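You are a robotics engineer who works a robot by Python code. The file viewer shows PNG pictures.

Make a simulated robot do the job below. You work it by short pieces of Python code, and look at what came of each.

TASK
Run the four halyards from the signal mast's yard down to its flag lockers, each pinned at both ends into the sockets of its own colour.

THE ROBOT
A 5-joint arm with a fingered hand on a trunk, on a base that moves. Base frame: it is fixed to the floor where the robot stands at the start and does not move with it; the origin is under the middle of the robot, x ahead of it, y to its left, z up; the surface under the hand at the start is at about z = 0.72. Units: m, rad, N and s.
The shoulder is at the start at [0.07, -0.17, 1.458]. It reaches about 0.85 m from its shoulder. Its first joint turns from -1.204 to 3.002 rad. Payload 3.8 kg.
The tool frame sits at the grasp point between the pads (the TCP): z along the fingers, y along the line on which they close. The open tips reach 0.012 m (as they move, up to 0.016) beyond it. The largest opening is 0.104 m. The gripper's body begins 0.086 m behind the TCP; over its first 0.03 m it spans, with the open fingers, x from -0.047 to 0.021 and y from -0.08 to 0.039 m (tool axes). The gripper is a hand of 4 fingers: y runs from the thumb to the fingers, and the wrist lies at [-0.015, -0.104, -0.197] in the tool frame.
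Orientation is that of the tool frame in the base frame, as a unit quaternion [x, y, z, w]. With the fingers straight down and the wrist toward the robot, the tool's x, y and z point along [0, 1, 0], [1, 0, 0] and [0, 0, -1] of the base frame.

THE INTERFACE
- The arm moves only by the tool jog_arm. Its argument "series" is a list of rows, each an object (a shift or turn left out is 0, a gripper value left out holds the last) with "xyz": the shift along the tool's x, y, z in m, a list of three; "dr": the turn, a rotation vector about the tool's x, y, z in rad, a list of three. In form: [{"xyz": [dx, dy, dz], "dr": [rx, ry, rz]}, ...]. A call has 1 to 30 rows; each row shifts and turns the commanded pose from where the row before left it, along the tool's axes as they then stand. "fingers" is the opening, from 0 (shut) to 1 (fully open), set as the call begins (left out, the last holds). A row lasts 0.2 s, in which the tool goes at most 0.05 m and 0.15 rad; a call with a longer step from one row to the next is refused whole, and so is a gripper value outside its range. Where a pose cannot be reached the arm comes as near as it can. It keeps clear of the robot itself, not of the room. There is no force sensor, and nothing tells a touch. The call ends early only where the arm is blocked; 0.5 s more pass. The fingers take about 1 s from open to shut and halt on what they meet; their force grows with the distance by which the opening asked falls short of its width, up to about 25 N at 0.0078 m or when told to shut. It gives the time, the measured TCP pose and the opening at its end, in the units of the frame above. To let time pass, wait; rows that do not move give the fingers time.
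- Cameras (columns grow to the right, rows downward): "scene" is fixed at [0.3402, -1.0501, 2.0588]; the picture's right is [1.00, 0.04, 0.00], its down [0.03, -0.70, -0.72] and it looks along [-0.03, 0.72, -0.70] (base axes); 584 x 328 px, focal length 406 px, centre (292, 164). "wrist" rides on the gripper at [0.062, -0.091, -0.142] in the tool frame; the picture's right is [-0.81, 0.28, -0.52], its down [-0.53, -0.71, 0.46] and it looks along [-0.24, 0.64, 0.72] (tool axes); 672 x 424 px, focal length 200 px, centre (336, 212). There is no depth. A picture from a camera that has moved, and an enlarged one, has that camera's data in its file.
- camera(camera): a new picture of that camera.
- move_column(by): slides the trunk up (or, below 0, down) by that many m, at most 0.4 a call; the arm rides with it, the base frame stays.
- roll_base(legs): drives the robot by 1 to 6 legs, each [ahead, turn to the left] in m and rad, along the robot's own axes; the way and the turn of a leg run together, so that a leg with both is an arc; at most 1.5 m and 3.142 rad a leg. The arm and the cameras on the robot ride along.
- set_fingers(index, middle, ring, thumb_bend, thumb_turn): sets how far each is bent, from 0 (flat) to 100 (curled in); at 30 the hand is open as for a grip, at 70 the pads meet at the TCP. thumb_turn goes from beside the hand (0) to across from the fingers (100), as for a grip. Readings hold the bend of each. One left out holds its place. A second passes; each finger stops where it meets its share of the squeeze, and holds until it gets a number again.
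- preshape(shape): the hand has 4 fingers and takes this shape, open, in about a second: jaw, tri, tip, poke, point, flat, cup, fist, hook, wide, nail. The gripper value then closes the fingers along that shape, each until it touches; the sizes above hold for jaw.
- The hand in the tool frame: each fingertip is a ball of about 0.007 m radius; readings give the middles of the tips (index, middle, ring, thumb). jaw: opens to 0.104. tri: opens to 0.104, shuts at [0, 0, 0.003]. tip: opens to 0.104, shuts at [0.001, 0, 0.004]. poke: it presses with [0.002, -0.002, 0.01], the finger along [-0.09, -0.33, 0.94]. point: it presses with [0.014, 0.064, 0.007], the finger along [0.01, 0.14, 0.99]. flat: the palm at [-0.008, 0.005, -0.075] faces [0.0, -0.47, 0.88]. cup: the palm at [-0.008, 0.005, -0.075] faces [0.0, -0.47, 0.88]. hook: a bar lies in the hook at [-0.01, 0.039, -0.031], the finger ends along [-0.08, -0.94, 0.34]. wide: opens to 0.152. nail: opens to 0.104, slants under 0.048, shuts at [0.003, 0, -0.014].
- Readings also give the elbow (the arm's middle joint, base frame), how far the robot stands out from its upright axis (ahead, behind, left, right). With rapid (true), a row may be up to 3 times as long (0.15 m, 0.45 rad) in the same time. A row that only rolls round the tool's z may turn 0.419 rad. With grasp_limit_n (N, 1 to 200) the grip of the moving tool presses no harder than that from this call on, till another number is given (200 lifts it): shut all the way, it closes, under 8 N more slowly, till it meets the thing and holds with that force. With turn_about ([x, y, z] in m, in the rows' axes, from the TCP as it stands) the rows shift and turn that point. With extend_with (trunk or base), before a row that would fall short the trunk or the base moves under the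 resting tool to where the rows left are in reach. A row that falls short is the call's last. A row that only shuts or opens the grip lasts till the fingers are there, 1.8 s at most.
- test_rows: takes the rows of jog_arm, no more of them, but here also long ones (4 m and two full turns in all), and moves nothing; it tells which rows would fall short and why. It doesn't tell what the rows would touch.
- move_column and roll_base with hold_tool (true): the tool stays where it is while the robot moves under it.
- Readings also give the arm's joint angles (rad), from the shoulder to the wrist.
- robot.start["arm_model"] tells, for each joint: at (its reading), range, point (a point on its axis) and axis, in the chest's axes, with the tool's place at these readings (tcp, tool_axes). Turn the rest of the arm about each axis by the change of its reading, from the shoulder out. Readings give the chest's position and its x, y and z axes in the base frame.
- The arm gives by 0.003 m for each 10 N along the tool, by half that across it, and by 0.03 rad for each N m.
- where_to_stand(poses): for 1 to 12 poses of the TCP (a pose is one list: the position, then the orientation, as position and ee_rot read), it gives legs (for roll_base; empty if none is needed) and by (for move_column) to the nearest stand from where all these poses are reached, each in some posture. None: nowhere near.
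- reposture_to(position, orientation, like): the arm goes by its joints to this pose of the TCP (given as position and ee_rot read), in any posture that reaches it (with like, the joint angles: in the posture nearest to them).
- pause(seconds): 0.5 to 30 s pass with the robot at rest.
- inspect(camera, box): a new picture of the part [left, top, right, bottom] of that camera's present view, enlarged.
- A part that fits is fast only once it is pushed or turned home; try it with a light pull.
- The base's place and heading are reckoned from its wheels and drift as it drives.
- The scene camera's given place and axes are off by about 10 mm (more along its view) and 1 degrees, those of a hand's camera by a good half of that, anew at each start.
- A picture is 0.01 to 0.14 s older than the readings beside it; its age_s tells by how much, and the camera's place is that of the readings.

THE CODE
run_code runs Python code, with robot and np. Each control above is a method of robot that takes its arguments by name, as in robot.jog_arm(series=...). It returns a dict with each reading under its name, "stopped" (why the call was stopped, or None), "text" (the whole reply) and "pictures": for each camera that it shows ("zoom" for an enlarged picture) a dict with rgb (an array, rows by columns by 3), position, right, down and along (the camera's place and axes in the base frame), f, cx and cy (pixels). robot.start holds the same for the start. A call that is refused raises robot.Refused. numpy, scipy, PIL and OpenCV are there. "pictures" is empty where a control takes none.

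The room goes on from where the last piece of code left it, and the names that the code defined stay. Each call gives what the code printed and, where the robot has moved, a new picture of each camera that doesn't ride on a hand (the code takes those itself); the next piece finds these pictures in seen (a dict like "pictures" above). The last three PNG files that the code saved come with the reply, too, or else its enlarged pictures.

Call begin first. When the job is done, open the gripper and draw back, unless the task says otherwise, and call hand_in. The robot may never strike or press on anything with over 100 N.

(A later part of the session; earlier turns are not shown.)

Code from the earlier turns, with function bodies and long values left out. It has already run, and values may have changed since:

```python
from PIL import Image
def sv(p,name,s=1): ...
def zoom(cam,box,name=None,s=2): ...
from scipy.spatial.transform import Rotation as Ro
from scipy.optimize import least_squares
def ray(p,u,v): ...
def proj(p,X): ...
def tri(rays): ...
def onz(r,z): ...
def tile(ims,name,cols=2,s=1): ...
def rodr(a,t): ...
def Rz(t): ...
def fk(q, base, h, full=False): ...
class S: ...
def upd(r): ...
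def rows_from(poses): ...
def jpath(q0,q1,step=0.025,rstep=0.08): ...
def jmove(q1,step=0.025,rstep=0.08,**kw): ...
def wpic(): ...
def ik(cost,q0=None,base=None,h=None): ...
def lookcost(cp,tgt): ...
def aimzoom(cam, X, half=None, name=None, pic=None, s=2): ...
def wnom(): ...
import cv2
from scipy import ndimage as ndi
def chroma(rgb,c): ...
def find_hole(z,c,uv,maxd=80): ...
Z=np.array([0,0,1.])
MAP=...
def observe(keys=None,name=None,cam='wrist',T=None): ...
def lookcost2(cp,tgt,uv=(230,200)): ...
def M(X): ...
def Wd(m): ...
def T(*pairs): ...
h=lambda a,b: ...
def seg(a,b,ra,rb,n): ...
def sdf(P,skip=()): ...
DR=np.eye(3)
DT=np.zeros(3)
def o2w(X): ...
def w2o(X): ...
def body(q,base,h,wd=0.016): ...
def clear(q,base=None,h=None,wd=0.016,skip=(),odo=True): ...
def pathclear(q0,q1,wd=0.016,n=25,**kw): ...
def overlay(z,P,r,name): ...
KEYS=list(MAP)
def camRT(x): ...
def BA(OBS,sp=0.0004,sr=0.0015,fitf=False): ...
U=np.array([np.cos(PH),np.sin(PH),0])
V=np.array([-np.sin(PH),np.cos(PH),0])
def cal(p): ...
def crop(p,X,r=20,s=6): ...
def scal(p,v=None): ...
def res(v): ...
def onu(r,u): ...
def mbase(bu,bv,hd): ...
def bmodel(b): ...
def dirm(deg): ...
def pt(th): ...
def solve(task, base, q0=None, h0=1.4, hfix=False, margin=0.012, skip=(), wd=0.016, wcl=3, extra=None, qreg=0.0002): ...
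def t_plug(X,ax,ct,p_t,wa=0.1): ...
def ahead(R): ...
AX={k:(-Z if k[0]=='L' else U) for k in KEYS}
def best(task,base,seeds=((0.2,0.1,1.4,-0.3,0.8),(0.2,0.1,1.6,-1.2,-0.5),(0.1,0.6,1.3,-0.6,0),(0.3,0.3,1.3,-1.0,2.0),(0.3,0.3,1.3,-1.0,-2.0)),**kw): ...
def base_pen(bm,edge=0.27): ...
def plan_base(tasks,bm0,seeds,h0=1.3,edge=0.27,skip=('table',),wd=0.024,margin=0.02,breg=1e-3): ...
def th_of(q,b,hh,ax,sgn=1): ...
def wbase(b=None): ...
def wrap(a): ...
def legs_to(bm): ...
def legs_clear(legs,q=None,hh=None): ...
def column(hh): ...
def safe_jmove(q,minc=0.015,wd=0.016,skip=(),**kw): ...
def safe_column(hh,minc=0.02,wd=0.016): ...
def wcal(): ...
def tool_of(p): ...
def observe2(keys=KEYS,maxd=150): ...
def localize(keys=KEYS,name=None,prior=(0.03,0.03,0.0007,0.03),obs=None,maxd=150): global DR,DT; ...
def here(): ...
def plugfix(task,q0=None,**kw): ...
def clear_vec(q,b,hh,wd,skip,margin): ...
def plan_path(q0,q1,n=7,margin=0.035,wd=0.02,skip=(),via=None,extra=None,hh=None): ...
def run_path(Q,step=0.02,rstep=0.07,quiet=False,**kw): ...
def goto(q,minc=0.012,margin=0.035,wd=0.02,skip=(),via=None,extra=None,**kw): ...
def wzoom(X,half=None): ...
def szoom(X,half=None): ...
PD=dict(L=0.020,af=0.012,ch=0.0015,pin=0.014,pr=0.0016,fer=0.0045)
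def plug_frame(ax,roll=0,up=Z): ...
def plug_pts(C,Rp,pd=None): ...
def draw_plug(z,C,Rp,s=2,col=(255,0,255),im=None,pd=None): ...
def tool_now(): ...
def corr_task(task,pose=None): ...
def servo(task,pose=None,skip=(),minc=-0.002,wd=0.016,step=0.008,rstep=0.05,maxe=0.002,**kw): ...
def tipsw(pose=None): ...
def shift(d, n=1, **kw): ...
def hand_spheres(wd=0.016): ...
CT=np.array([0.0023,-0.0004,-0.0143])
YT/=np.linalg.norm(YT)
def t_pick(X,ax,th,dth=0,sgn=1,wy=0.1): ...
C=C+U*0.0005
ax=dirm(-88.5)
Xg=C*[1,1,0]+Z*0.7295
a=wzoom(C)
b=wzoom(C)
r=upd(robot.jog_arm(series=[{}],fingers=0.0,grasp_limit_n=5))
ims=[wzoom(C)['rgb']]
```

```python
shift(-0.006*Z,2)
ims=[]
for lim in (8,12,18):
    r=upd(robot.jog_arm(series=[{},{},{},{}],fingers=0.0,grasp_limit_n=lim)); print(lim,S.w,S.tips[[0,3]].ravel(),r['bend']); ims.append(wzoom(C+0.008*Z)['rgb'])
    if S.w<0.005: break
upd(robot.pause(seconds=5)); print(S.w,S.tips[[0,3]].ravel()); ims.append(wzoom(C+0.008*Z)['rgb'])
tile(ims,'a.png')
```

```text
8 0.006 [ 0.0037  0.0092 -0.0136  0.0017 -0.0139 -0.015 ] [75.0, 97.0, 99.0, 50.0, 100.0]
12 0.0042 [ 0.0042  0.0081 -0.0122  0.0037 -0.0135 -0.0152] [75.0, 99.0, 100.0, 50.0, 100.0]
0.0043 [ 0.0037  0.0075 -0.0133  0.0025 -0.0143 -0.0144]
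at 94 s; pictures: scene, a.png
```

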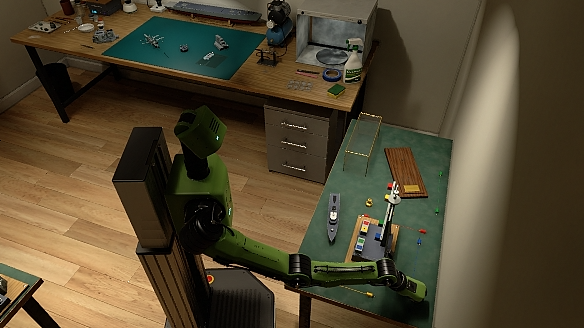

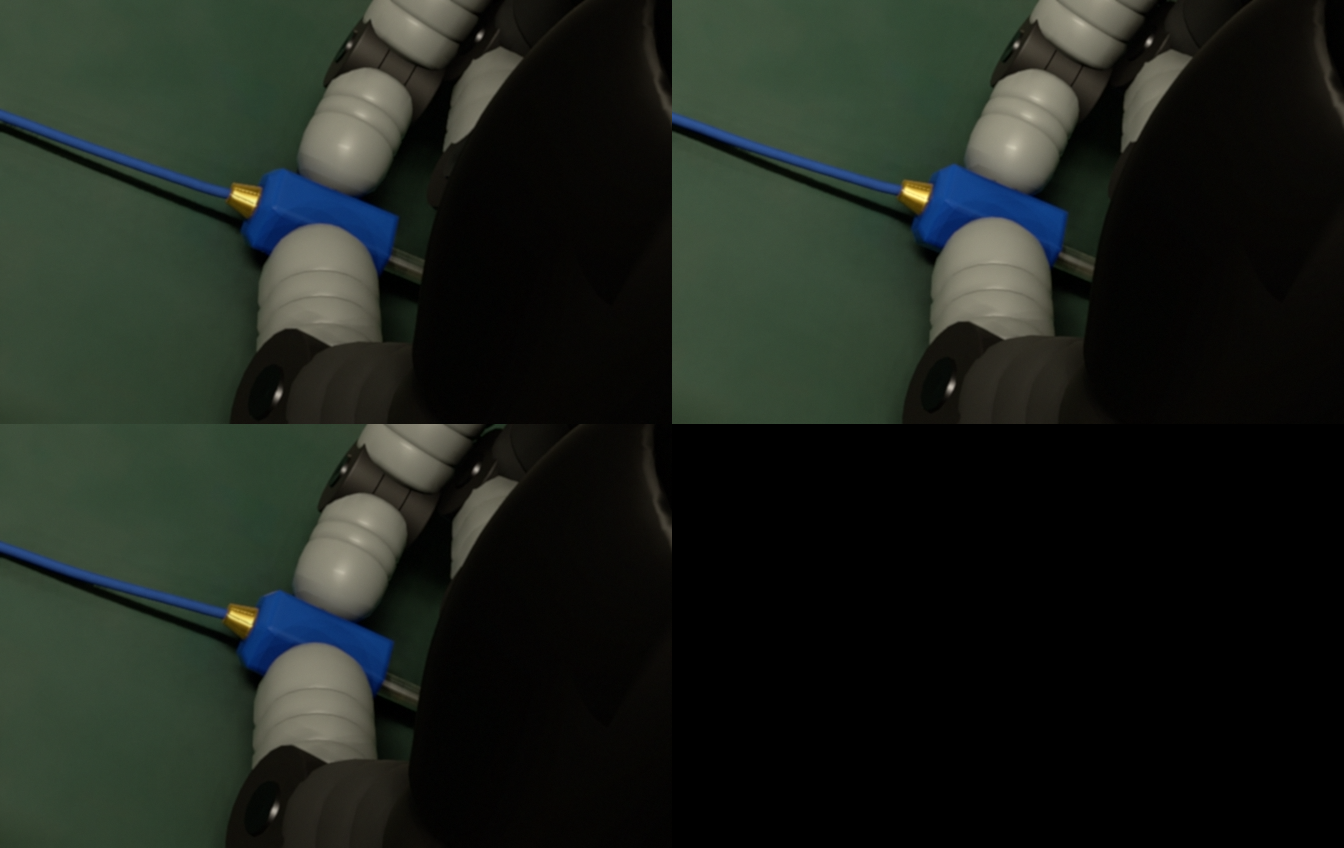

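```python
r=upd(robot.jog_arm(series=[{}],fingers=0.0,grasp_limit_n=10))
def t_pos(X,Rref=None,wr=0.01,ct=None):
    ct=CT if ct is None else ct
    return lambda p,R:np.r_[p+R@ct-X,wr*Ro.from_matrix(R@Rref.T).as_rotvec()]
R0=here()[1]
q1,_,e=plugfix(t_pos(Wd([0.21,-0.17,0.765]),R0)); q2,_,e=plugfix(t_pos(Wd([0.195,-0.225,0.80]),R0),q1)
print(pathclear(S.q,q1),pathclear(q1,q2),[clear(q2,h=S.h+d) for d in (0.05,0.1,0.15,0.2,0.25)])
run_path([S.q,q1,q2],step=0.012)
a=szoom(Wd([0.2,-0.08,0.76]),70); w=wpic()
safe_column(S.h+0.1); b=szoom(Wd([0.2,-0.12,0.8]),70); w_=wpic()
tile([a['rgb'],w['rgb'],b['rgb'],w_['rgb']],'a.png'); print(S.w)
```

```text
(0.0074, 'table', 0) (0.0292, 'Yb', 26) [(0.0271, 'yard', 26), (0.049, 'ant-0.12', 26), (0.0516, 'wall', 4), (0.0516, 'wall', 4), (0.0516, 'wall', 4)]
at [ 0.198  -0.2261  0.7878] q err [-0.0027 -0.0008  0.0059  0.0043  0.0061] h 1.1093 w 0.0049
0.005
at 98 s; pictures: scene, a.png
```

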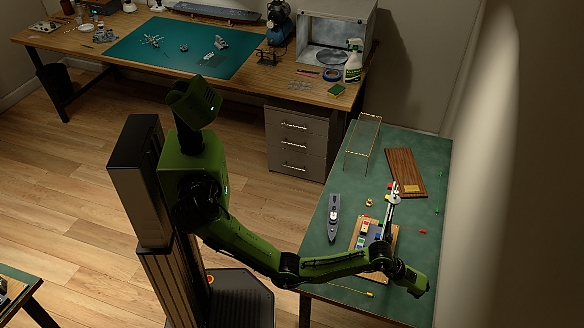

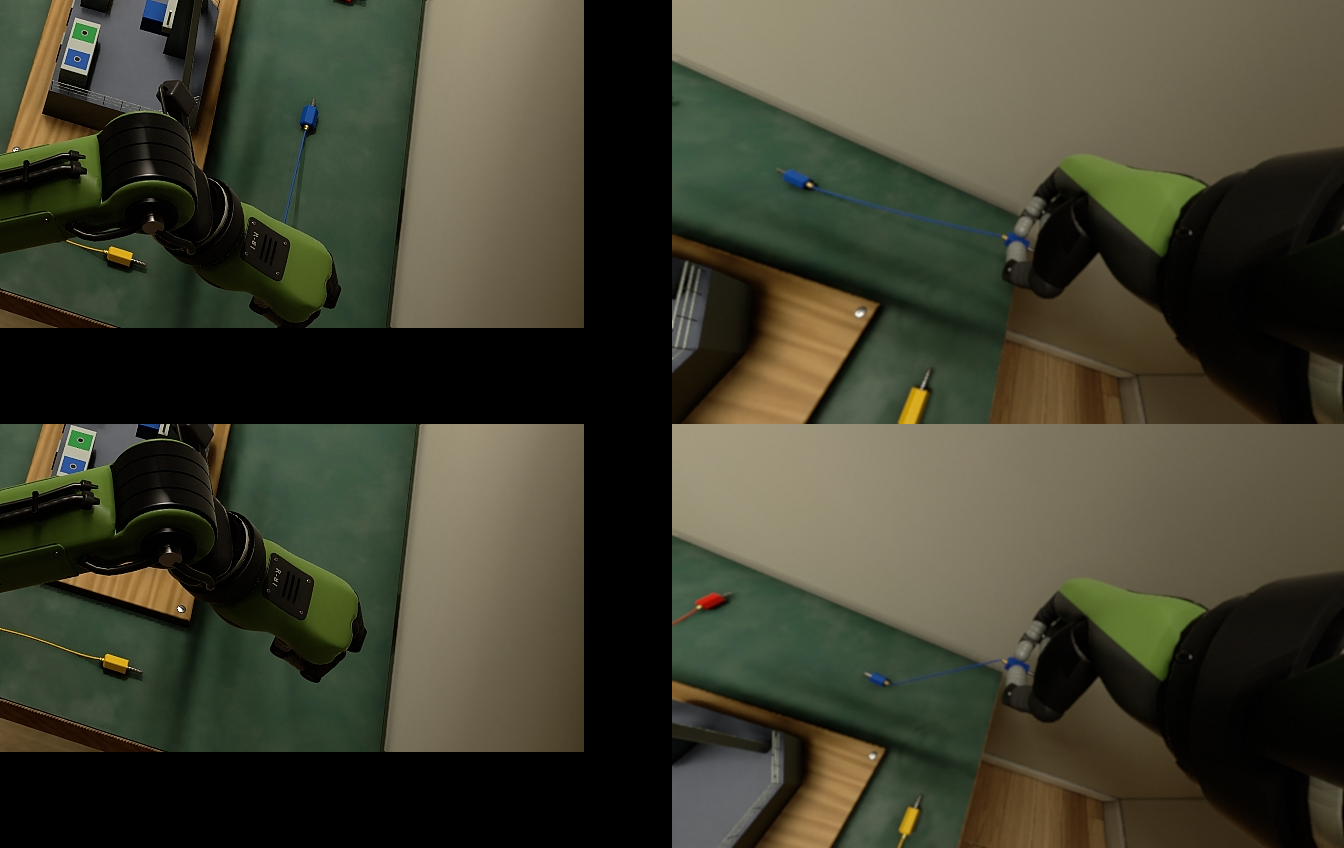

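```python
ims=[]
for d in (0.04,0.025,0.025,0.03):
    safe_column(S.h+d); ims.append(wpic()['rgb'])
upd(robot.pause(seconds=2))
print(M(tool_now()[0]),S.w,S.h)
tile(ims,'a.png'); a=wzoom(tool_now()[0]+[0,0,-0.08],110); sv(a,'b.png',1.5)
```

```text
[ 0.1976 -0.2249  1.0083] 0.0048 1.3296
at 106 s; pictures: scene, a.png, b.png
```

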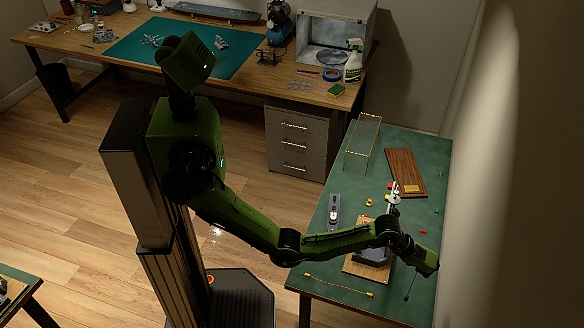

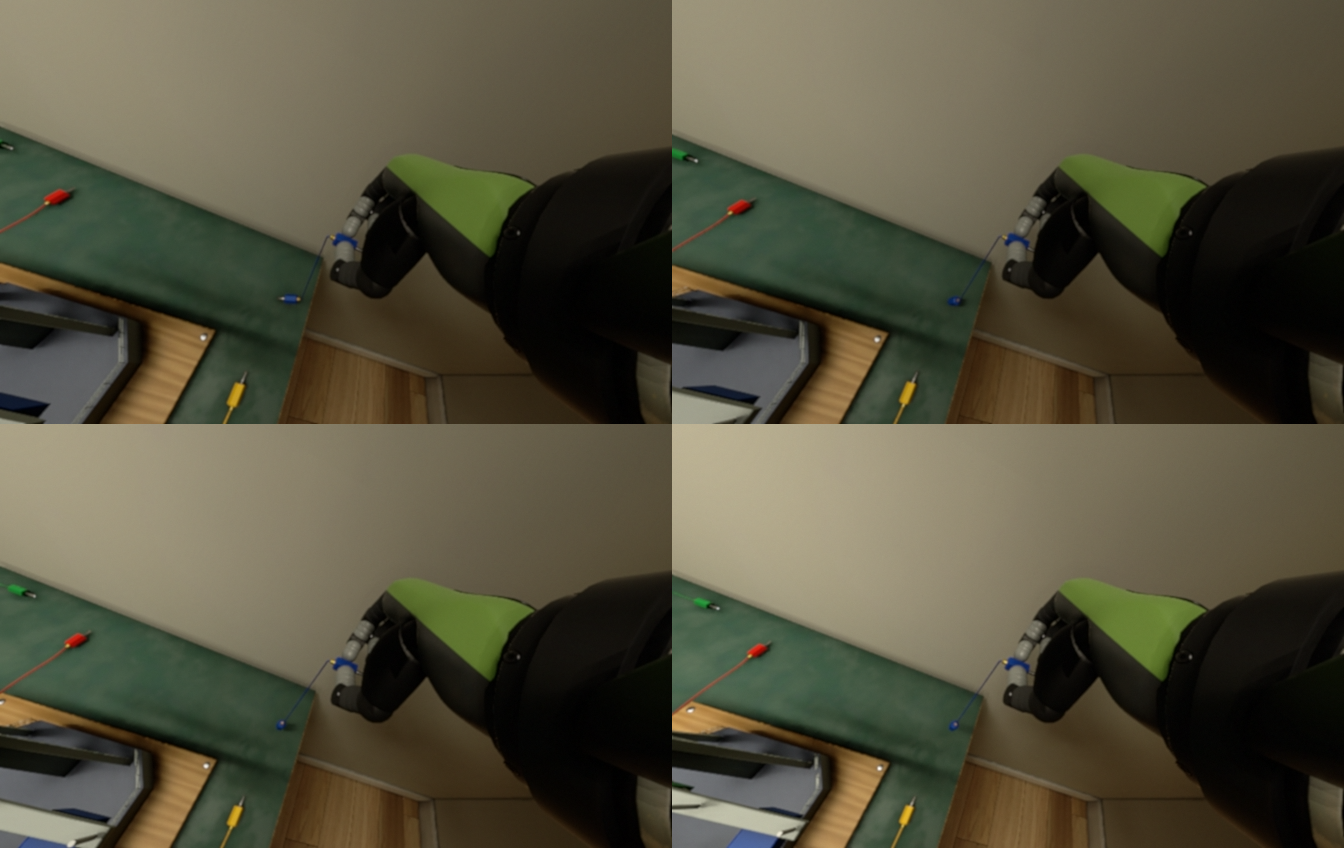

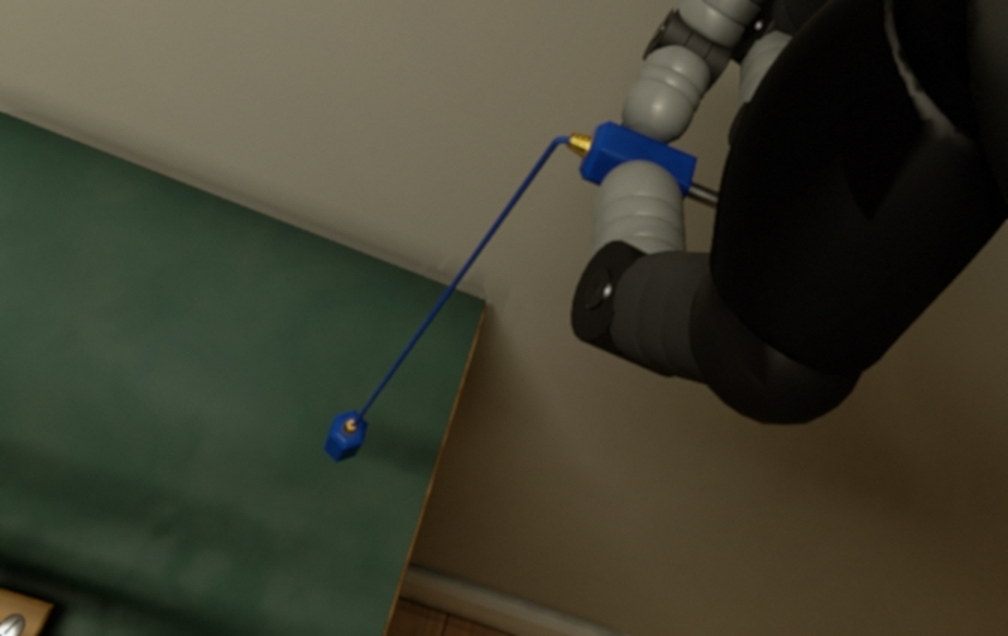

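```python
def hang_clear(q,b=None,hh=None,L=0.255):
    p,R=fk(q,wbase() if b is None else b,S.h if hh is None else hh); X=p+R@CT
    P=np.array([X-Z*s for s in np.linspace(0.03,L,12)]); D,n=sdf(M(P)); i,j=np.unravel_index(D.argmin(),D.shape); return round(float(D[i,j])-0.022,4),n[j]
def path_hang(Q,n=10): return min(hang_clear(a+(c-a)*t) for a,c in zip(np.array(Q[:-1]),np.array(Q[1:])) for t in np.linspace(0,1,n))
safe_column(1.46)
R0=here()[1]
q1,_,e1=plugfix(t_pos(Wd([0.05,-0.235,1.14]),R0)); q2,_,e2=plugfix(t_pos(Wd([-0.10,-0.27,1.14]),R0),q1)
print(q1,q2,e1,e2,pathclear(S.q,q1),pathclear(q1,q2),path_hang([S.q,q1,q2]))
run_path([S.q,q1,q2],step=0.012)
legs=legs_to([-0.55,0.10,10]); print(legs,legs_clear(legs))
b=wbase().copy(); out=[]
for a_,t in legs:
    for k in range(15):
        b[2]+=t/15; b[:2]+=a_/15*np.array([np.cos(b[2]),np.sin(b[2])]); out.append(hang_clear(S.q,b))
print(min(out),S.w)
```

```text
[ 0.3366  0.1124  1.9384 -1.565   0.4641] [ 0.0256  0.0964  2.4333 -1.8493  0.4768] 0.0003837523107666993 0.0011909981430332276 (0.0512, 'wall', 4) (0.1686, 'ant-0.12', 0) (0.0717, 'yard')
at [-0.1002 -0.271   1.1279] q err [ 0.0044  0.0016  0.0017 -0.0077 -0.0018] h 1.4572 w 0.0049
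[[0, 1.2035301973654517], [0.35695793498539463, 0], [0, -1.395384743770789]] (0.1297, 'mtop', 4)
(0.0064, 'case') 0.0049
at 115 s; pictures: scene
```

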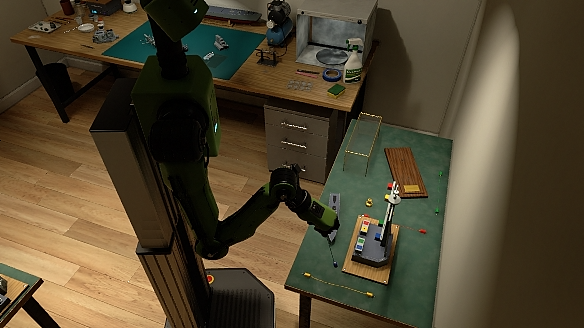

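```python
def legs_hang(legs):
    b=wbase().copy(); out=[]
    for a_,t in legs:
        for k in range(15):
            b[2]+=t/15; b[:2]+=a_/15*np.array([np.cos(b[2]),np.sin(b[2])]); out.append(hang_clear(S.q,b))
    return min(out)
q=S.q+[0.08,0,0,0.12,0]; run_path([S.q,q]); print(legs_hang(legs),legs_clear(legs))
assert legs_hang(legs)[0]>0.03
r=upd(robot.roll_base(legs=legs)); upd(robot.pause(seconds=2)); print(bmodel(wbase()),S.w)
o=localize(name='a.png'); w=wpic(); sv(w,'b.png',1.5)
```

```text
at [-0.0542 -0.252   1.1724] q err [ 0.007  0.001 -0.004 -0.007  0.001] h 1.4572 w 0.0049
(0.0493, 'case') (0.132, 'mtop', 4)
[-0.5591  0.0948 12.1292] 0.0048
localize ['Lr', 'Lg', 'Lb', 'Yr', 'Yy', 'Yg'] shift [ 2.4812  0.3573 -0.2646 -6.1676] res px [ -0.9  -0.2  -1.6   1.2  -1.5   2.    0.2   0.   -0.5   0.7 130.9 -49.7] base [-0.5608  0.0972 11.7758]
at 134 s; pictures: scene, a.png, b.png
```

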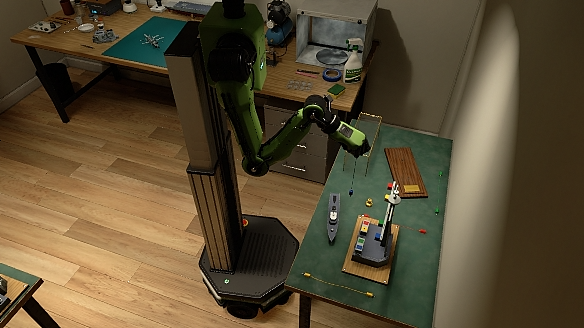

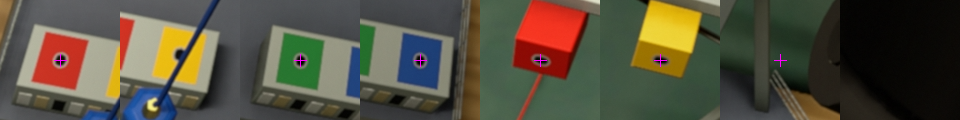

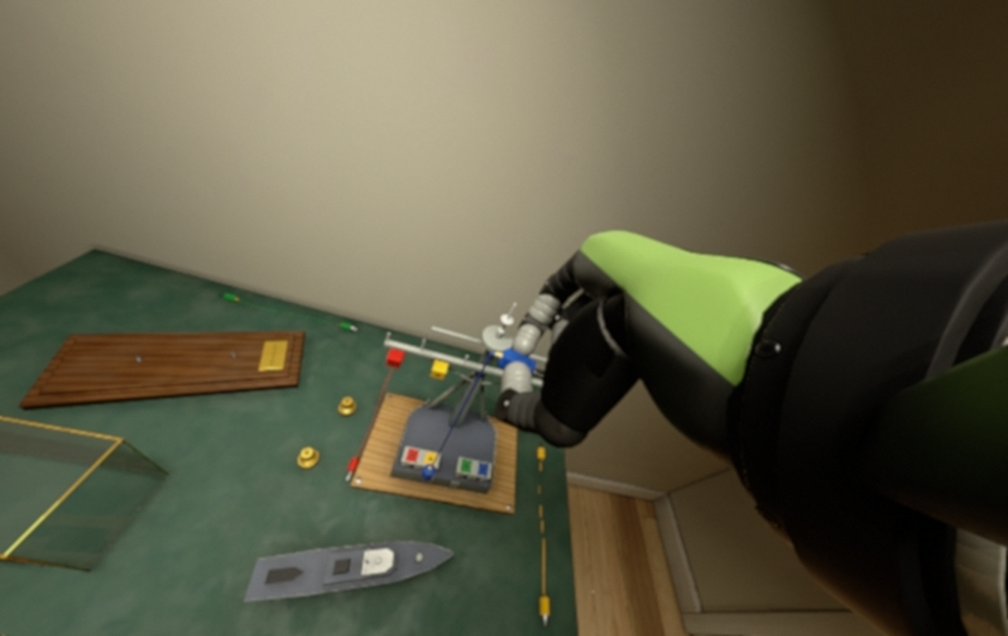

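```python
def loc(keys=KEYS,name=None,maxd=150,**kw):
    obs,ims=observe2(keys,maxd)
    if name and ims: tile(ims,name,cols=8)
    global DR,DT
    for it in range(4):
        if len(obs)<3: print('too few'); return obs
        D0=(DR.copy(),DT.copy()); import io,contextlib
        buf=io.StringIO()
        with contextlib.redirect_stdout(buf): localize(obs=obs,**kw)
        er=[np.linalg.norm(proj(o,w2o(MAP[o['k']]))-o['uv']) for o in obs]
        if max(er)<4: print(buf.getvalue().strip()); return obs
        DR,DT=D0; obs.pop(int(np.argmax(er)))
    print('no fit'); return obs
loc()
R0=here()[1]
# ferrule end of held plug (tool frame) : rear is +x for this grasp
FT=CT+np.array([0.017*np.cos(0.25),-0.002,0.017*np.sin(0.25)])
tgt=MAP['Lb']+Z*(0.245+0.025)
q1,_,e=plugfix(t_pos(tgt+Z*0.04-U*0.02,R0,ct=FT)); q2,_,e2=plugfix(t_pos(tgt,R0,ct=FT),q1)
print(q1,q2,e,e2,pathclear(S.q,q1),pathclear(q1,q2),path_hang([S.q,q1]))
run_path([S.q,q1,q2],step=0.008,rstep=0.03); upd(robot.pause(seconds=2))
X=MAP['Lb']+Z*0.03
a=wzoom(X); b=szoom(X,24); tile([a['rgb'],b['rgb']],'a.png',cols=1,s=2)
```

```text
localize ['Lr', 'Ly', 'Lg', 'Lb', 'Yr', 'Yy'] shift [ 0.1231 -0.4375  0.5951 -6.0249] res px [ 0.1 -0.2 -0.1 -0.2 -0.2 -0.2 -0.1  0.2  0.1  0.2  0.   0.2] base [-0.5604  0.1009 11.4306]
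[-0.0437  0.4074  2.1504 -1.2842  0.7202] [-0.0241  0.368   1.9859 -1.1412  0.6856] 0.0019230764693479445 0.0017210449680150578 (0.0884, 'mtop', 4) (0.0707, 'uyard', 2) (0.0364, 'lockR')
at [ 0.0004 -0.0778  1.0501] q err [-0.0039 -0.      0.0001  0.0052  0.0004] h 1.4581 w 0.0043
at 142 s; pictures: scene, a.png
```

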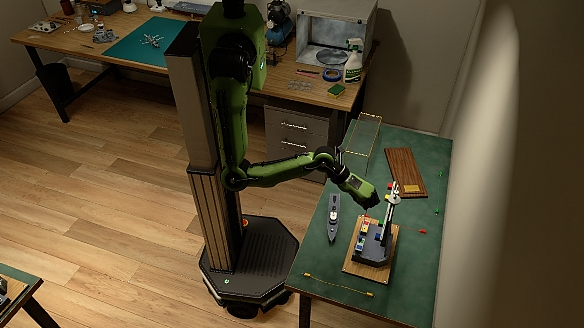

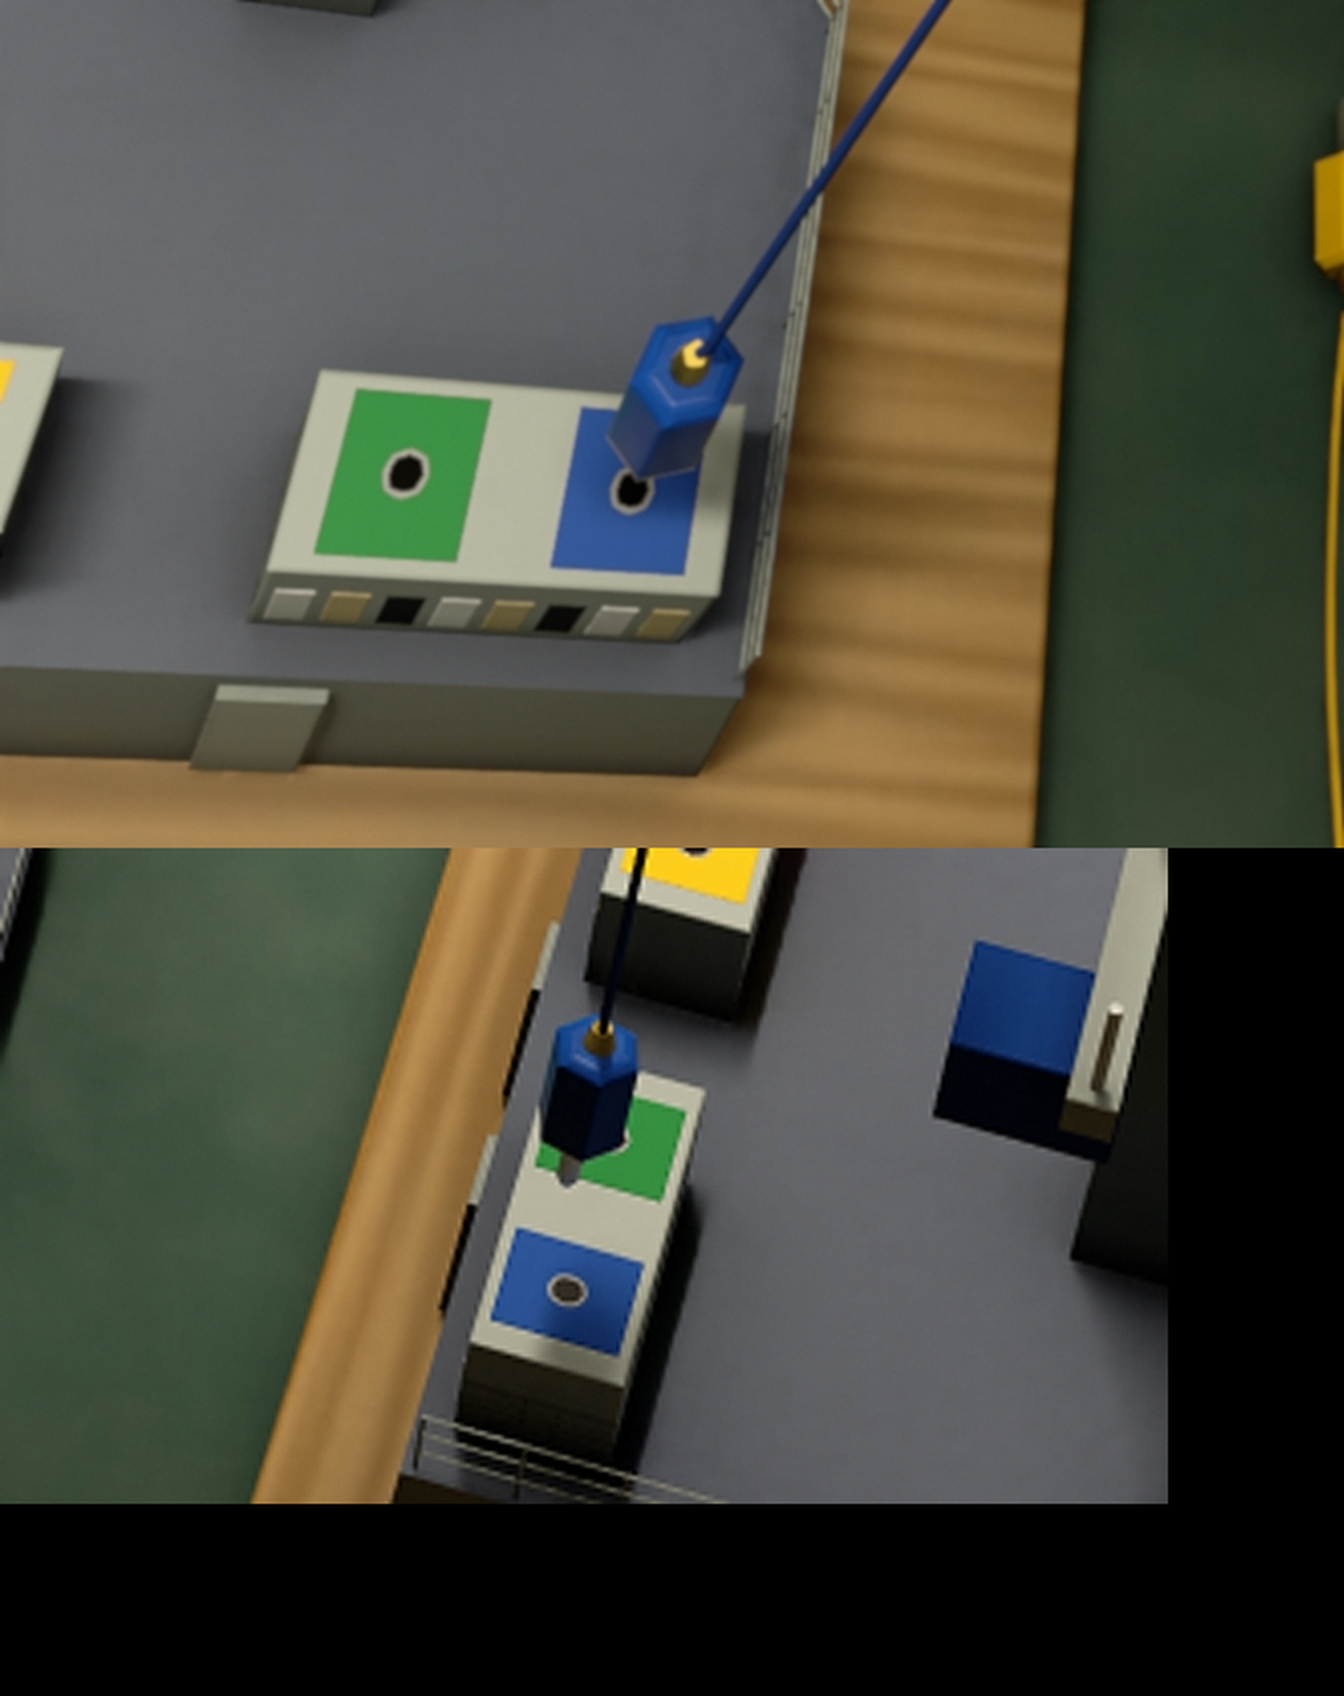

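```python
def anchor(z,near=None,maxd=14,keys=KEYS,verbose=True):
    offs=[];wts=[];ks=[]
    for k in keys:
        d=MAP[k]-z['position']
        if d@z['along']<0.02 or d@AX[k]<0.15*np.linalg.norm(d): continue
        uv=proj(z,MAP[k]); H_,W_=z['rgb'].shape[:2]
        if not(15<uv[0]<W_-15 and 15<uv[1]<H_-15): continue
        hh=find_hole(z,k[1],uv,maxd=maxd)
        if hh is None: continue
        # expected area of the ring
        e1,e2=(U,V) if k[0]=='L' else (V,Z); J=np.c_[proj(z,MAP[k]+1e-3*e1)-uv,proj(z,MAP[k]+1e-3*e2)-uv]; Ae=np.pi*3.1**2*abs(np.linalg.det(J))
        if not 0.6<hh[1]/Ae<1.5: continue
        offs.append(hh[0]-uv); ks.append((k,round(hh[1]/Ae,2))); wts.append(1/(0.03+(0 if near is None else np.linalg.norm(MAP[k]-near)))**2)
    q=dict(z)
    if offs:
        o=np.average(offs,0,wts); q['cx']=z['cx']+o[0]; q['cy']=z['cy']+o[1]
    q['anch']=len(offs)
    if verbose: print('  anchor',ks,np.round(offs,1).tolist())
    return q
def plug_edges(z,C,Rp):
    # sample points (plug frame) on visible silhouette edges of the body
    P=plug_pts(np.zeros(3),np.eye(3)); uv=proj(z,P@Rp.T+C); idx=cv2.convexHull(uv.astype(np.float32),returnPoints=False)[:,0]
    pts=[];nrm=[];cen=uv.mean(0)
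    for i,j in zip(idx,np.roll(idx,-1)):
        d=uv[j]-uv[i];L=np.linalg.norm(d)
        if L<2: continue
        n=np.array([d[1],-d[0]])/L; n*=np.sign(n@(uv[i]-cen)); m=max(2,int(L/3))
        for t in (np.arange(m)+.5)/m: pts.append(P[i]+(P[j]-P[i])*t); nrm.append(n)
    return np.array(pts),np.array(nrm)
def occluded(z,X,sph):
    if sph is None: return np.zeros(len(X),bool)
    o=z['position']; d=X-o; L=np.linalg.norm(d,axis=1); d=d/L[:,None]; c=sph[:,:3]-o; t=d@c.T
    dist=np.sqrt(np.maximum((c*c).sum(1)[None]-t*t,0)); return ((dist<sph[:,3][None]+0.0008)&(t<L[:,None]+0.002)).any(1)
def edge_search(z,uv,n,c,rng):
    if 'feat' not in z or z.get('featc')!=c:
        lab=cv2.cvtColor(z['rgb'],cv2.COLOR_RGB2LAB).astype(np.float32); z['feat']=np.dstack([lab[...,0]*0.35,lab[...,1],lab[...,2],chroma(z['rgb'],c)*70]).astype(np.float32); z['featc']=c
    s=np.arange(-rng-1,rng+1.01,0.5); out=np.zeros((len(uv),len(s),4)); tg=np.c_[-n[:,1],n[:,0]]
    for off in (-1,0,1):
        P=uv[:,None]+n[:,None]*s[None,:,None]+tg[:,None]*off-0.5
        for k in range(4): out[...,k]+=ndi.map_coordinates(z['feat'][...,k],[P[...,1],P[...,0]],order=1,mode='nearest')/3
    g=ndi.gaussian_filter1d(out,1.5,axis=1,order=1); gm=np.linalg.norm(g,axis=2)*np.where(g[...,3]<0.3,1,0.4)
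    sc=gm*np.exp(-0.5*(s/(rng*1.0))**2); i=np.clip(sc[:,2:-2].argmax(1)+2,1,len(s)-2); r=np.arange(len(uv))
    y0,y1,y2=gm[r,i-1],gm[r,i],gm[r,i+1]; sub=np.clip(0.5*(y0-y2)/np.minimum(y0-2*y1+y2,-1e-6),-1,1)
    return s[i]+sub*0.5,y1
def fit_plug(zs,c,C,Rp,sig=(0.003,0.003,0.003,0.5,0.1,0.1),sph=None,pts=(),rngs=(8,5,3,2.5),roll_search=False,frames=None):
    # sig: prior on world xyz, and plug-frame rotation (roll, 2 tilts). pts: [(pic, s along axis, uv, px sigma)]
    if roll_search:
        rs=[fit_plug(zs,c,C,Rp@rodr((1,0,0),r),sig,sph,pts,rngs) for r in np.radians([0,20,40])]
        return min(rs,key=lambda x:x[2])
    v=np.zeros(6); sig=np.array(sig); pose=lambda v:(C+v[:3],Rp@rodr((1,0,0),v[3])@Ro.from_rotvec([0,v[4],v[5]]).as_matrix())
    for rng in rngs:
        C1,R1=pose(v); data=[]
        for z in zs:
            P,n=plug_edges(z,C1,R1); X=P@R1.T+C1; uv=proj(z,X); ok=~occluded(z,X,sph); d,st=edge_search(z,uv,n,c,rng)
            ok&=st>0.8; data.append((z,P[ok],n[ok],(uv+n*d[:,None])[ok],np.minimum(st[ok]/4,1)))
        def f(v):
            C1,R1=pose(v); out=[((proj(z,P@R1.T+C1)-t)*n).sum(1)*w/0.7 for z,P,n,t,w in data]; e=np.concatenate(out); e=np.sign(e)*np.sqrt(np.log1p(e*e))*0.6
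            return np.concatenate([e,v/sig]+[(proj(z,C1+R1[:,0]*s)-uv)/sg for z,s,uv,sg in pts])
        s=least_squares(f,v,x_scale=[1e-3]*3+[0.1]*3); v=s.x
    C1,R1=pose(v); return C1,R1,2*s.cost/len(s.fun)
def showfit(zs,C,Rp,name,r=60,s=5):
    ims=[]
    for z in zs:
        c=proj(z,C+Rp[:,0]*0.004); rr=int(max(r,z['f']*0.026/((C-z['position'])@z['along']))); x0=int(c[0])-rr;y0=int(c[1])-rr; k=600/(2*rr)
        q=dict(z); q['rgb']=np.array(Image.fromarray(z['rgb']).crop((x0,y0,x0+2*rr,y0+2*rr)).resize((600,600),Image.BICUBIC)); q['f']=z['f']*k; q['cx']=(z['cx']-x0)*k; q['cy']=(z['cy']-y0)*k
        ims.append(draw_plug(q,C,Rp,1))
    if name: tile(ims,name,cols=min(3,len(ims)))
    return ims
a=anchor(a,MAP['Lb']); b=anchor(b,MAP['Lb'])
F,e=tri([ray(a,*h(700,352)),ray(b,*h(603,1030-848))]); print(M(F),e)
C1,R1,cst=fit_plug([a,b],'b',F-Z*0.015,plug_frame(-Z),sig=(0.003,0.003,0.003,0.5,0.03,0.03),roll_search=True); print(M(C1),M(C1+R1[:,0]*0.022)-M(MAP['Lb']),cst)
showfit([a,b],C1,R1,'a.png')
```

```text
anchor [('Lg', np.float64(0.92)), ('Lb', np.float64(0.83))] [[5.0, -5.6], [3.7, -5.4]]
  anchor [('Lb', np.float64(0.88))] [[0.9, 0.1]]
[-0.0027 -0.0557  0.8533] [0.00011494285930009634, 0.00011494285929985264]
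[-0.0032 -0.0559  0.8389] [-0.0033  0.0028  0.0241] 0.138913467669738
at 142 s; pictures: a.png
```

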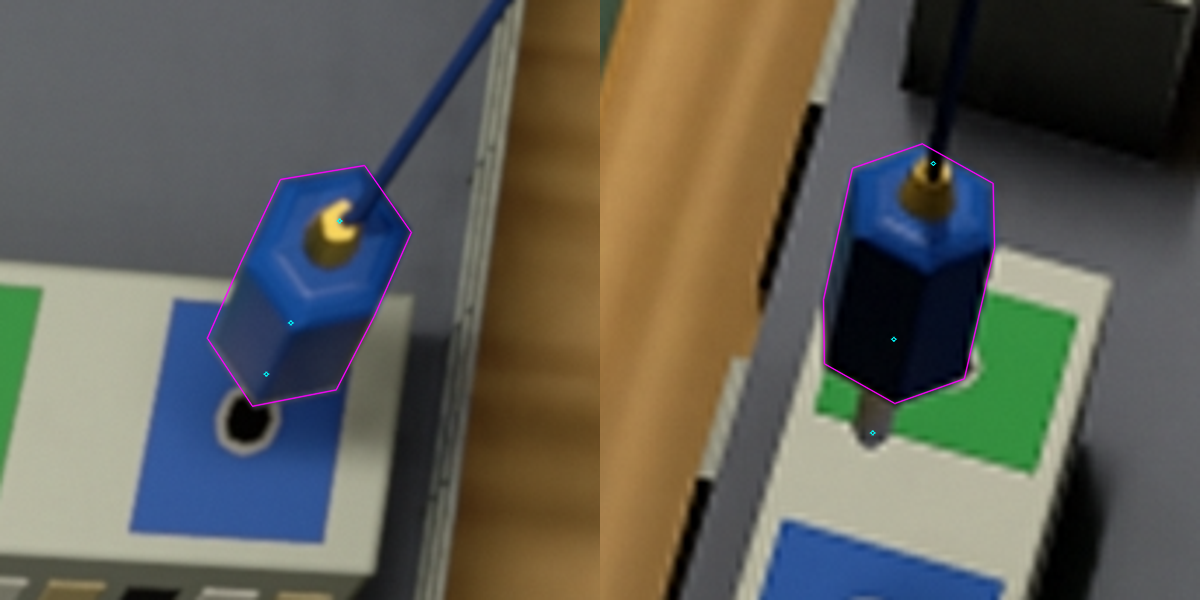

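```python
def mv(m): return m[0]*U+m[1]*V+m[2]*Z
def shiftp(d,ct,n=None,wr=0.005,**kw):
    p,R=here(); X=p+R@ct+np.array(d); n=n or max(1,int(np.ceil(np.linalg.norm(d)/0.004)))
    q,_,e=plugfix(t_pos(X,R,wr,ct),qreg=1e-5)
    qs=[S.q+(q-S.q)*k/n for k in range(n+1)]
    return upd(robot.jog_arm(series=rows_from([fk(x,S.base,S.h) for x in qs]),**kw))
class HP: pass
HP.C,HP.R=C1,R1
def hang_meas(k,name='a.png',tilt=0.03,rs=False):
    X=MAP[k]+Z*0.02; a=anchor(wzoom(X),MAP[k],verbose=False); b=anchor(szoom(X,24),MAP[k],verbose=False)
    HP.C,HP.R,cst=fit_plug([a,b],k[1],HP.C,HP.R,sig=(0.003,0.003,0.003,0.5,tilt,tilt),roll_search=rs); HP.zs=[a,b]
    off=M(HP.C+HP.R[:,0]*0.022)-M(MAP[k]); print('tip off mm',off*1000,'tilt',np.round([HP.R[:,0]@U,HP.R[:,0]@V],3),'cost',round(cst,3),'anch',a['anch'],b['anch'])
    HP.ims=showfit([a,b],HP.C,HP.R,name); return off
def hang_move(d,wait=1.0,**kw):
    shiftp(mv(d),FT,**kw); HP.C=HP.C+mv(d)
    if wait: upd(robot.pause(seconds=wait))
hang_move([0.0033,-0.0033,-0.02]); off=hang_meas('Lb',rs=True); ims=HP.ims
upd(robot.pause(seconds=0.7)); off=hang_meas('Lb'); tile(ims+HP.ims,'a.png')
```

```text
tip off mm [-0.0755 -1.7062  5.0998] tilt [ 0.005 -0.037] cost 0.269 anch 2 1
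tip off mm [ 3.3258 -3.1292  2.8237] tilt [ 0.022 -0.028] cost 0.386 anch 2 1
at 149 s; pictures: scene, a.png
```

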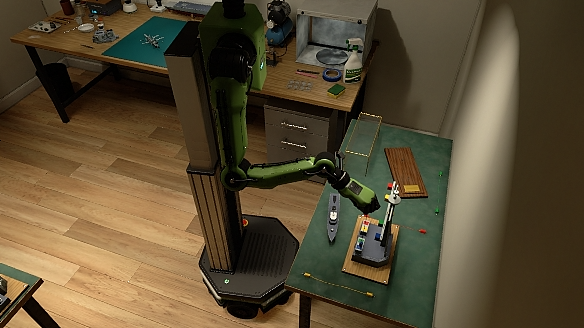

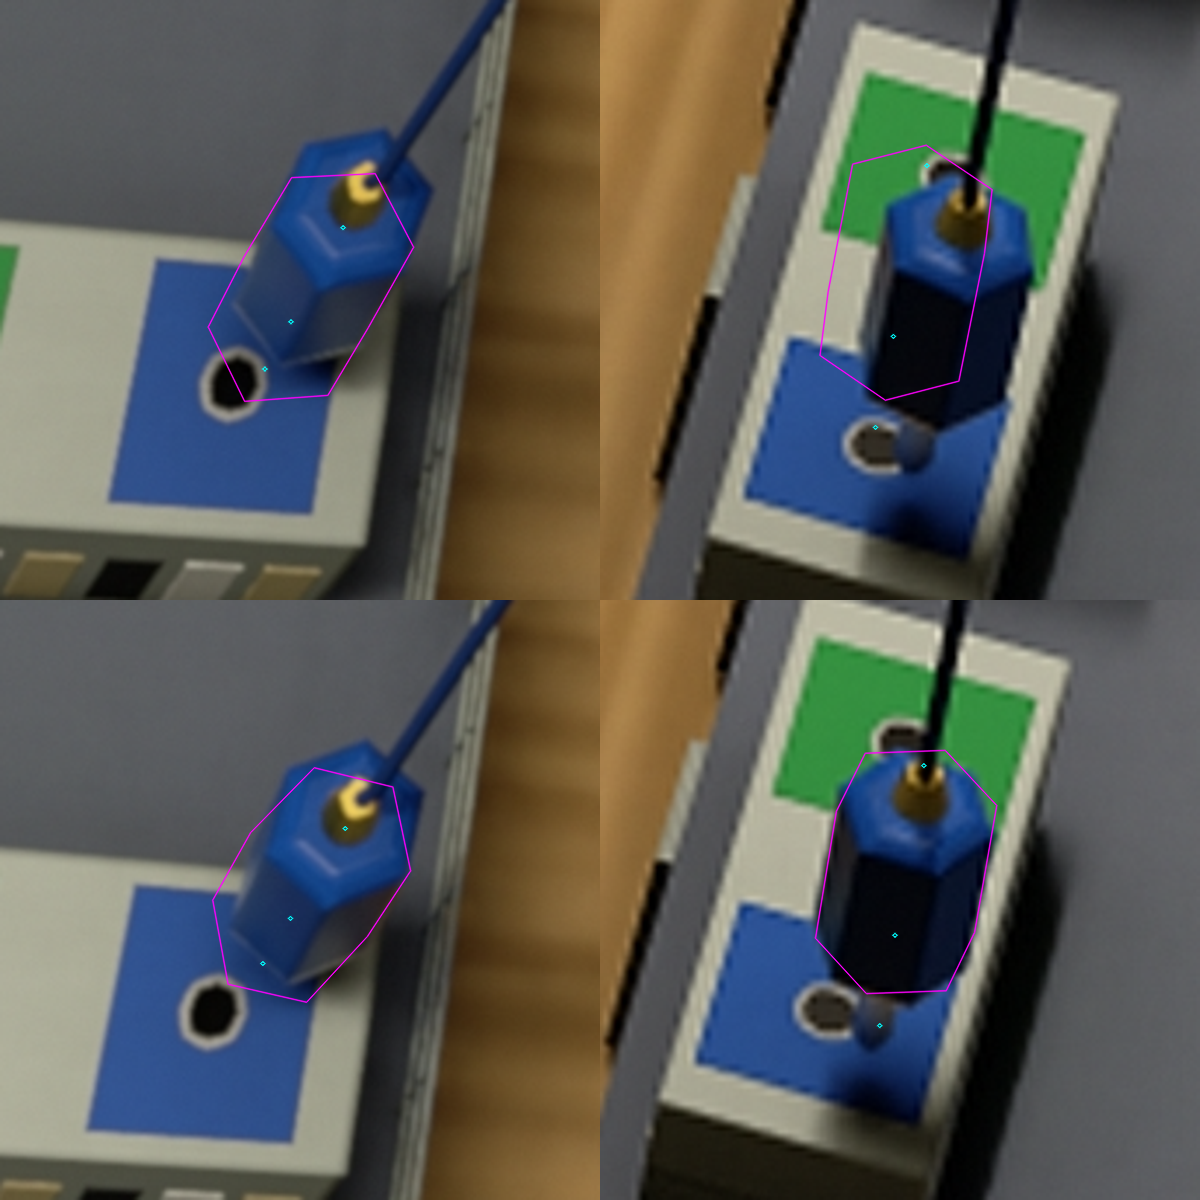

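```python
def gold(z,X,rad=40):
    a=z['rgb'].astype(float); R,G,B=a[...,0],a[...,1],a[...,2]
    m=((R-B)/(R+15)>0.42)&(R>=G*0.98)&(G>R*0.55)&(R>45)
    uv=proj(z,X); lab,n=ndi.label(ndi.binary_closing(m,iterations=1)); mm=z['f']*1e-3/((X-z['position'])@z['along']); best=None
    for i in range(1,n+1):
        b=lab==i; A=b.sum()/mm**2
        if not 4<A<32: continue
        cy,cx=ndi.center_of_mass(ndi.binary_fill_holes(b)); d=np.hypot(cx+.5-uv[0],cy+.5-uv[1])
        if d<rad and (best is None or d<best[0]): best=(d,np.array([cx+.5,cy+.5]))
    return None if best is None else best[1]
Xf=MAP['Lb']+Z*0.039
for rep in range(2):
    for i in range(8):
        r=upd(robot.pause(seconds=0.5)); a=anchor(wzoom(Xf),MAP['Lb'],verbose=False); g=gold(a,Xf,50)
        print(r['clock'],None if g is None else (M(onz(ray(a,*g),Xf[2]))-M(Xf))*1000,a['anch'])
    upd(robot.pause(seconds=8))
```

```text
149.2 [ 4.0752 -2.7809  0.    ] 2
150.1 [ 4.0522 -2.8118  0.    ] 2
150.6 [ 4.0686 -2.8306  0.    ] 2
151.1 [ 4.108  -2.8063  0.    ] 2
151.6 [ 4.0928 -2.8018  0.    ] 2
152.1 [ 4.0565 -2.8194  0.    ] 2
152.6 [ 4.0823 -2.8275  0.    ] 2
153.1 [ 4.0911 -2.7945  0.    ] 2
161.7 [ 4.0771 -2.8322  0.    ] 2
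162.2 [ 4.0905 -2.8151  0.    ] 2
162.7 [ 4.0731 -2.8253  0.    ] 2
163.2 [ 4.0695 -2.8341  0.    ] 2
163.7 [ 4.0658 -2.8187  0.    ] 2
164.2 [ 4.0598 -2.8192  0.    ] 2
164.7 [ 4.0537 -2.8129  0.    ] 2
165.2 [ 4.0791 -2.8167  0.    ] 2
at 173 s; pictures: scene, 346_zoom.png, 348_zoom.png, 350_zoom.png
```

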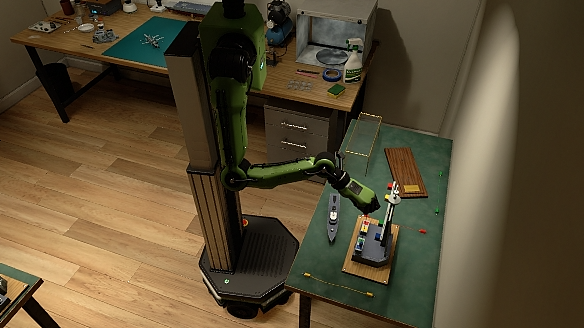

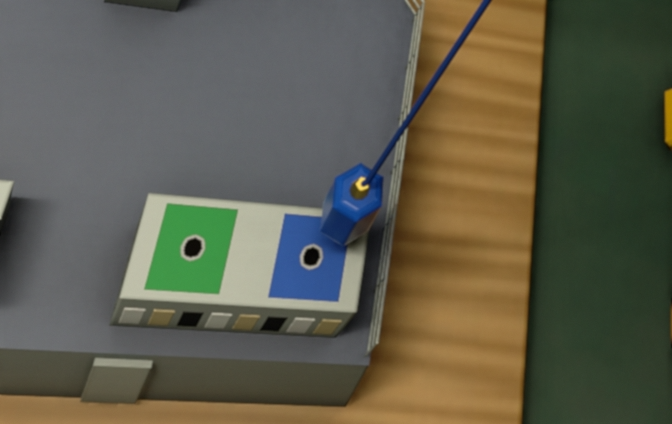

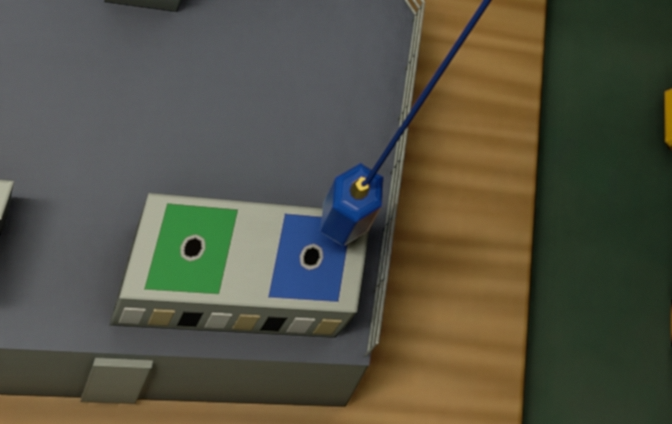

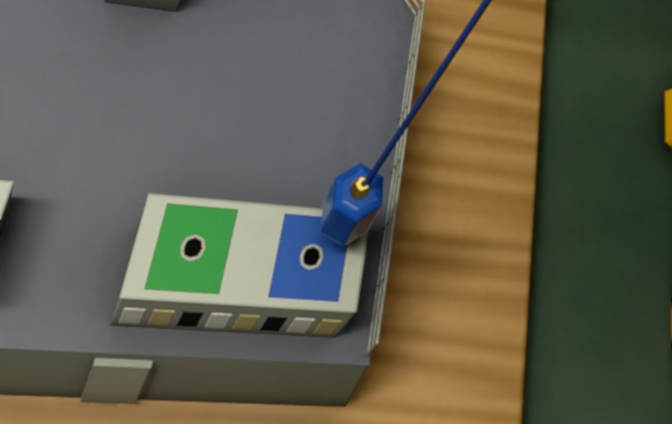

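```python
def hang_meas(k,name='a.png',tilt=0.03,rs=True):
    X=MAP[k]+Z*0.02; a=anchor(wzoom(X),MAP[k],verbose=False); b=anchor(szoom(X,24),MAP[k],verbose=False)
    Xf=HP.C-HP.R[:,0]*0.0135; ga=gold(a,Xf,50); gb=gold(b,Xf,40)
    if ga is not None and gb is not None:
        F,e=tri([ray(a,*ga),ray(b,*gb)]); print('  ferrule',(M(F)-M(MAP[k]))*1000,np.round(e[0]*1000,2))
        if e[0]<0.001: HP.C=F+HP.R[:,0]*0.0132
    else: print('  gold',ga,gb)
    R0_=plug_frame(-Z) if tilt<0.05 else HP.R
    HP.C,HP.R,cst=fit_plug([a,b],k[1],HP.C,R0_,sig=(0.001,0.001,0.001,0.5,tilt,tilt),roll_search=rs,rngs=(4,3,2.5)); HP.zs=[a,b]
    off=M(HP.C+HP.R[:,0]*0.022)-M(MAP[k]); print('tip off mm',off*1000,'tilt',np.round([HP.R[:,0]@U,HP.R[:,0]@V],3),'cost',round(cst,3),'anch',a['anch'],b['anch'])
    HP.ims=showfit([a,b],HP.C,HP.R,name); return off
PD['af']=0.0118
off=hang_meas('Lb'); ims=HP.ims
hang_move([-off[0],-off[1],0],wait=2); off=hang_meas('Lb'); tile(ims+HP.ims,'a.png')
```

```text
ferrule [ 3.4683 -3.2337 38.3891] 0.82
tip off mm [ 2.9658 -4.472   4.1546] tilt [ 0.005 -0.033] cost 0.219 anch 2 1
  ferrule [ 1.7777 -0.7278 39.1192] 0.0
tip off mm [ 3.1995 -0.7858  5.558 ] tilt [ 0.035 -0.003] cost 0.13 anch 2 1
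at 176 s; pictures: scene, a.png
```

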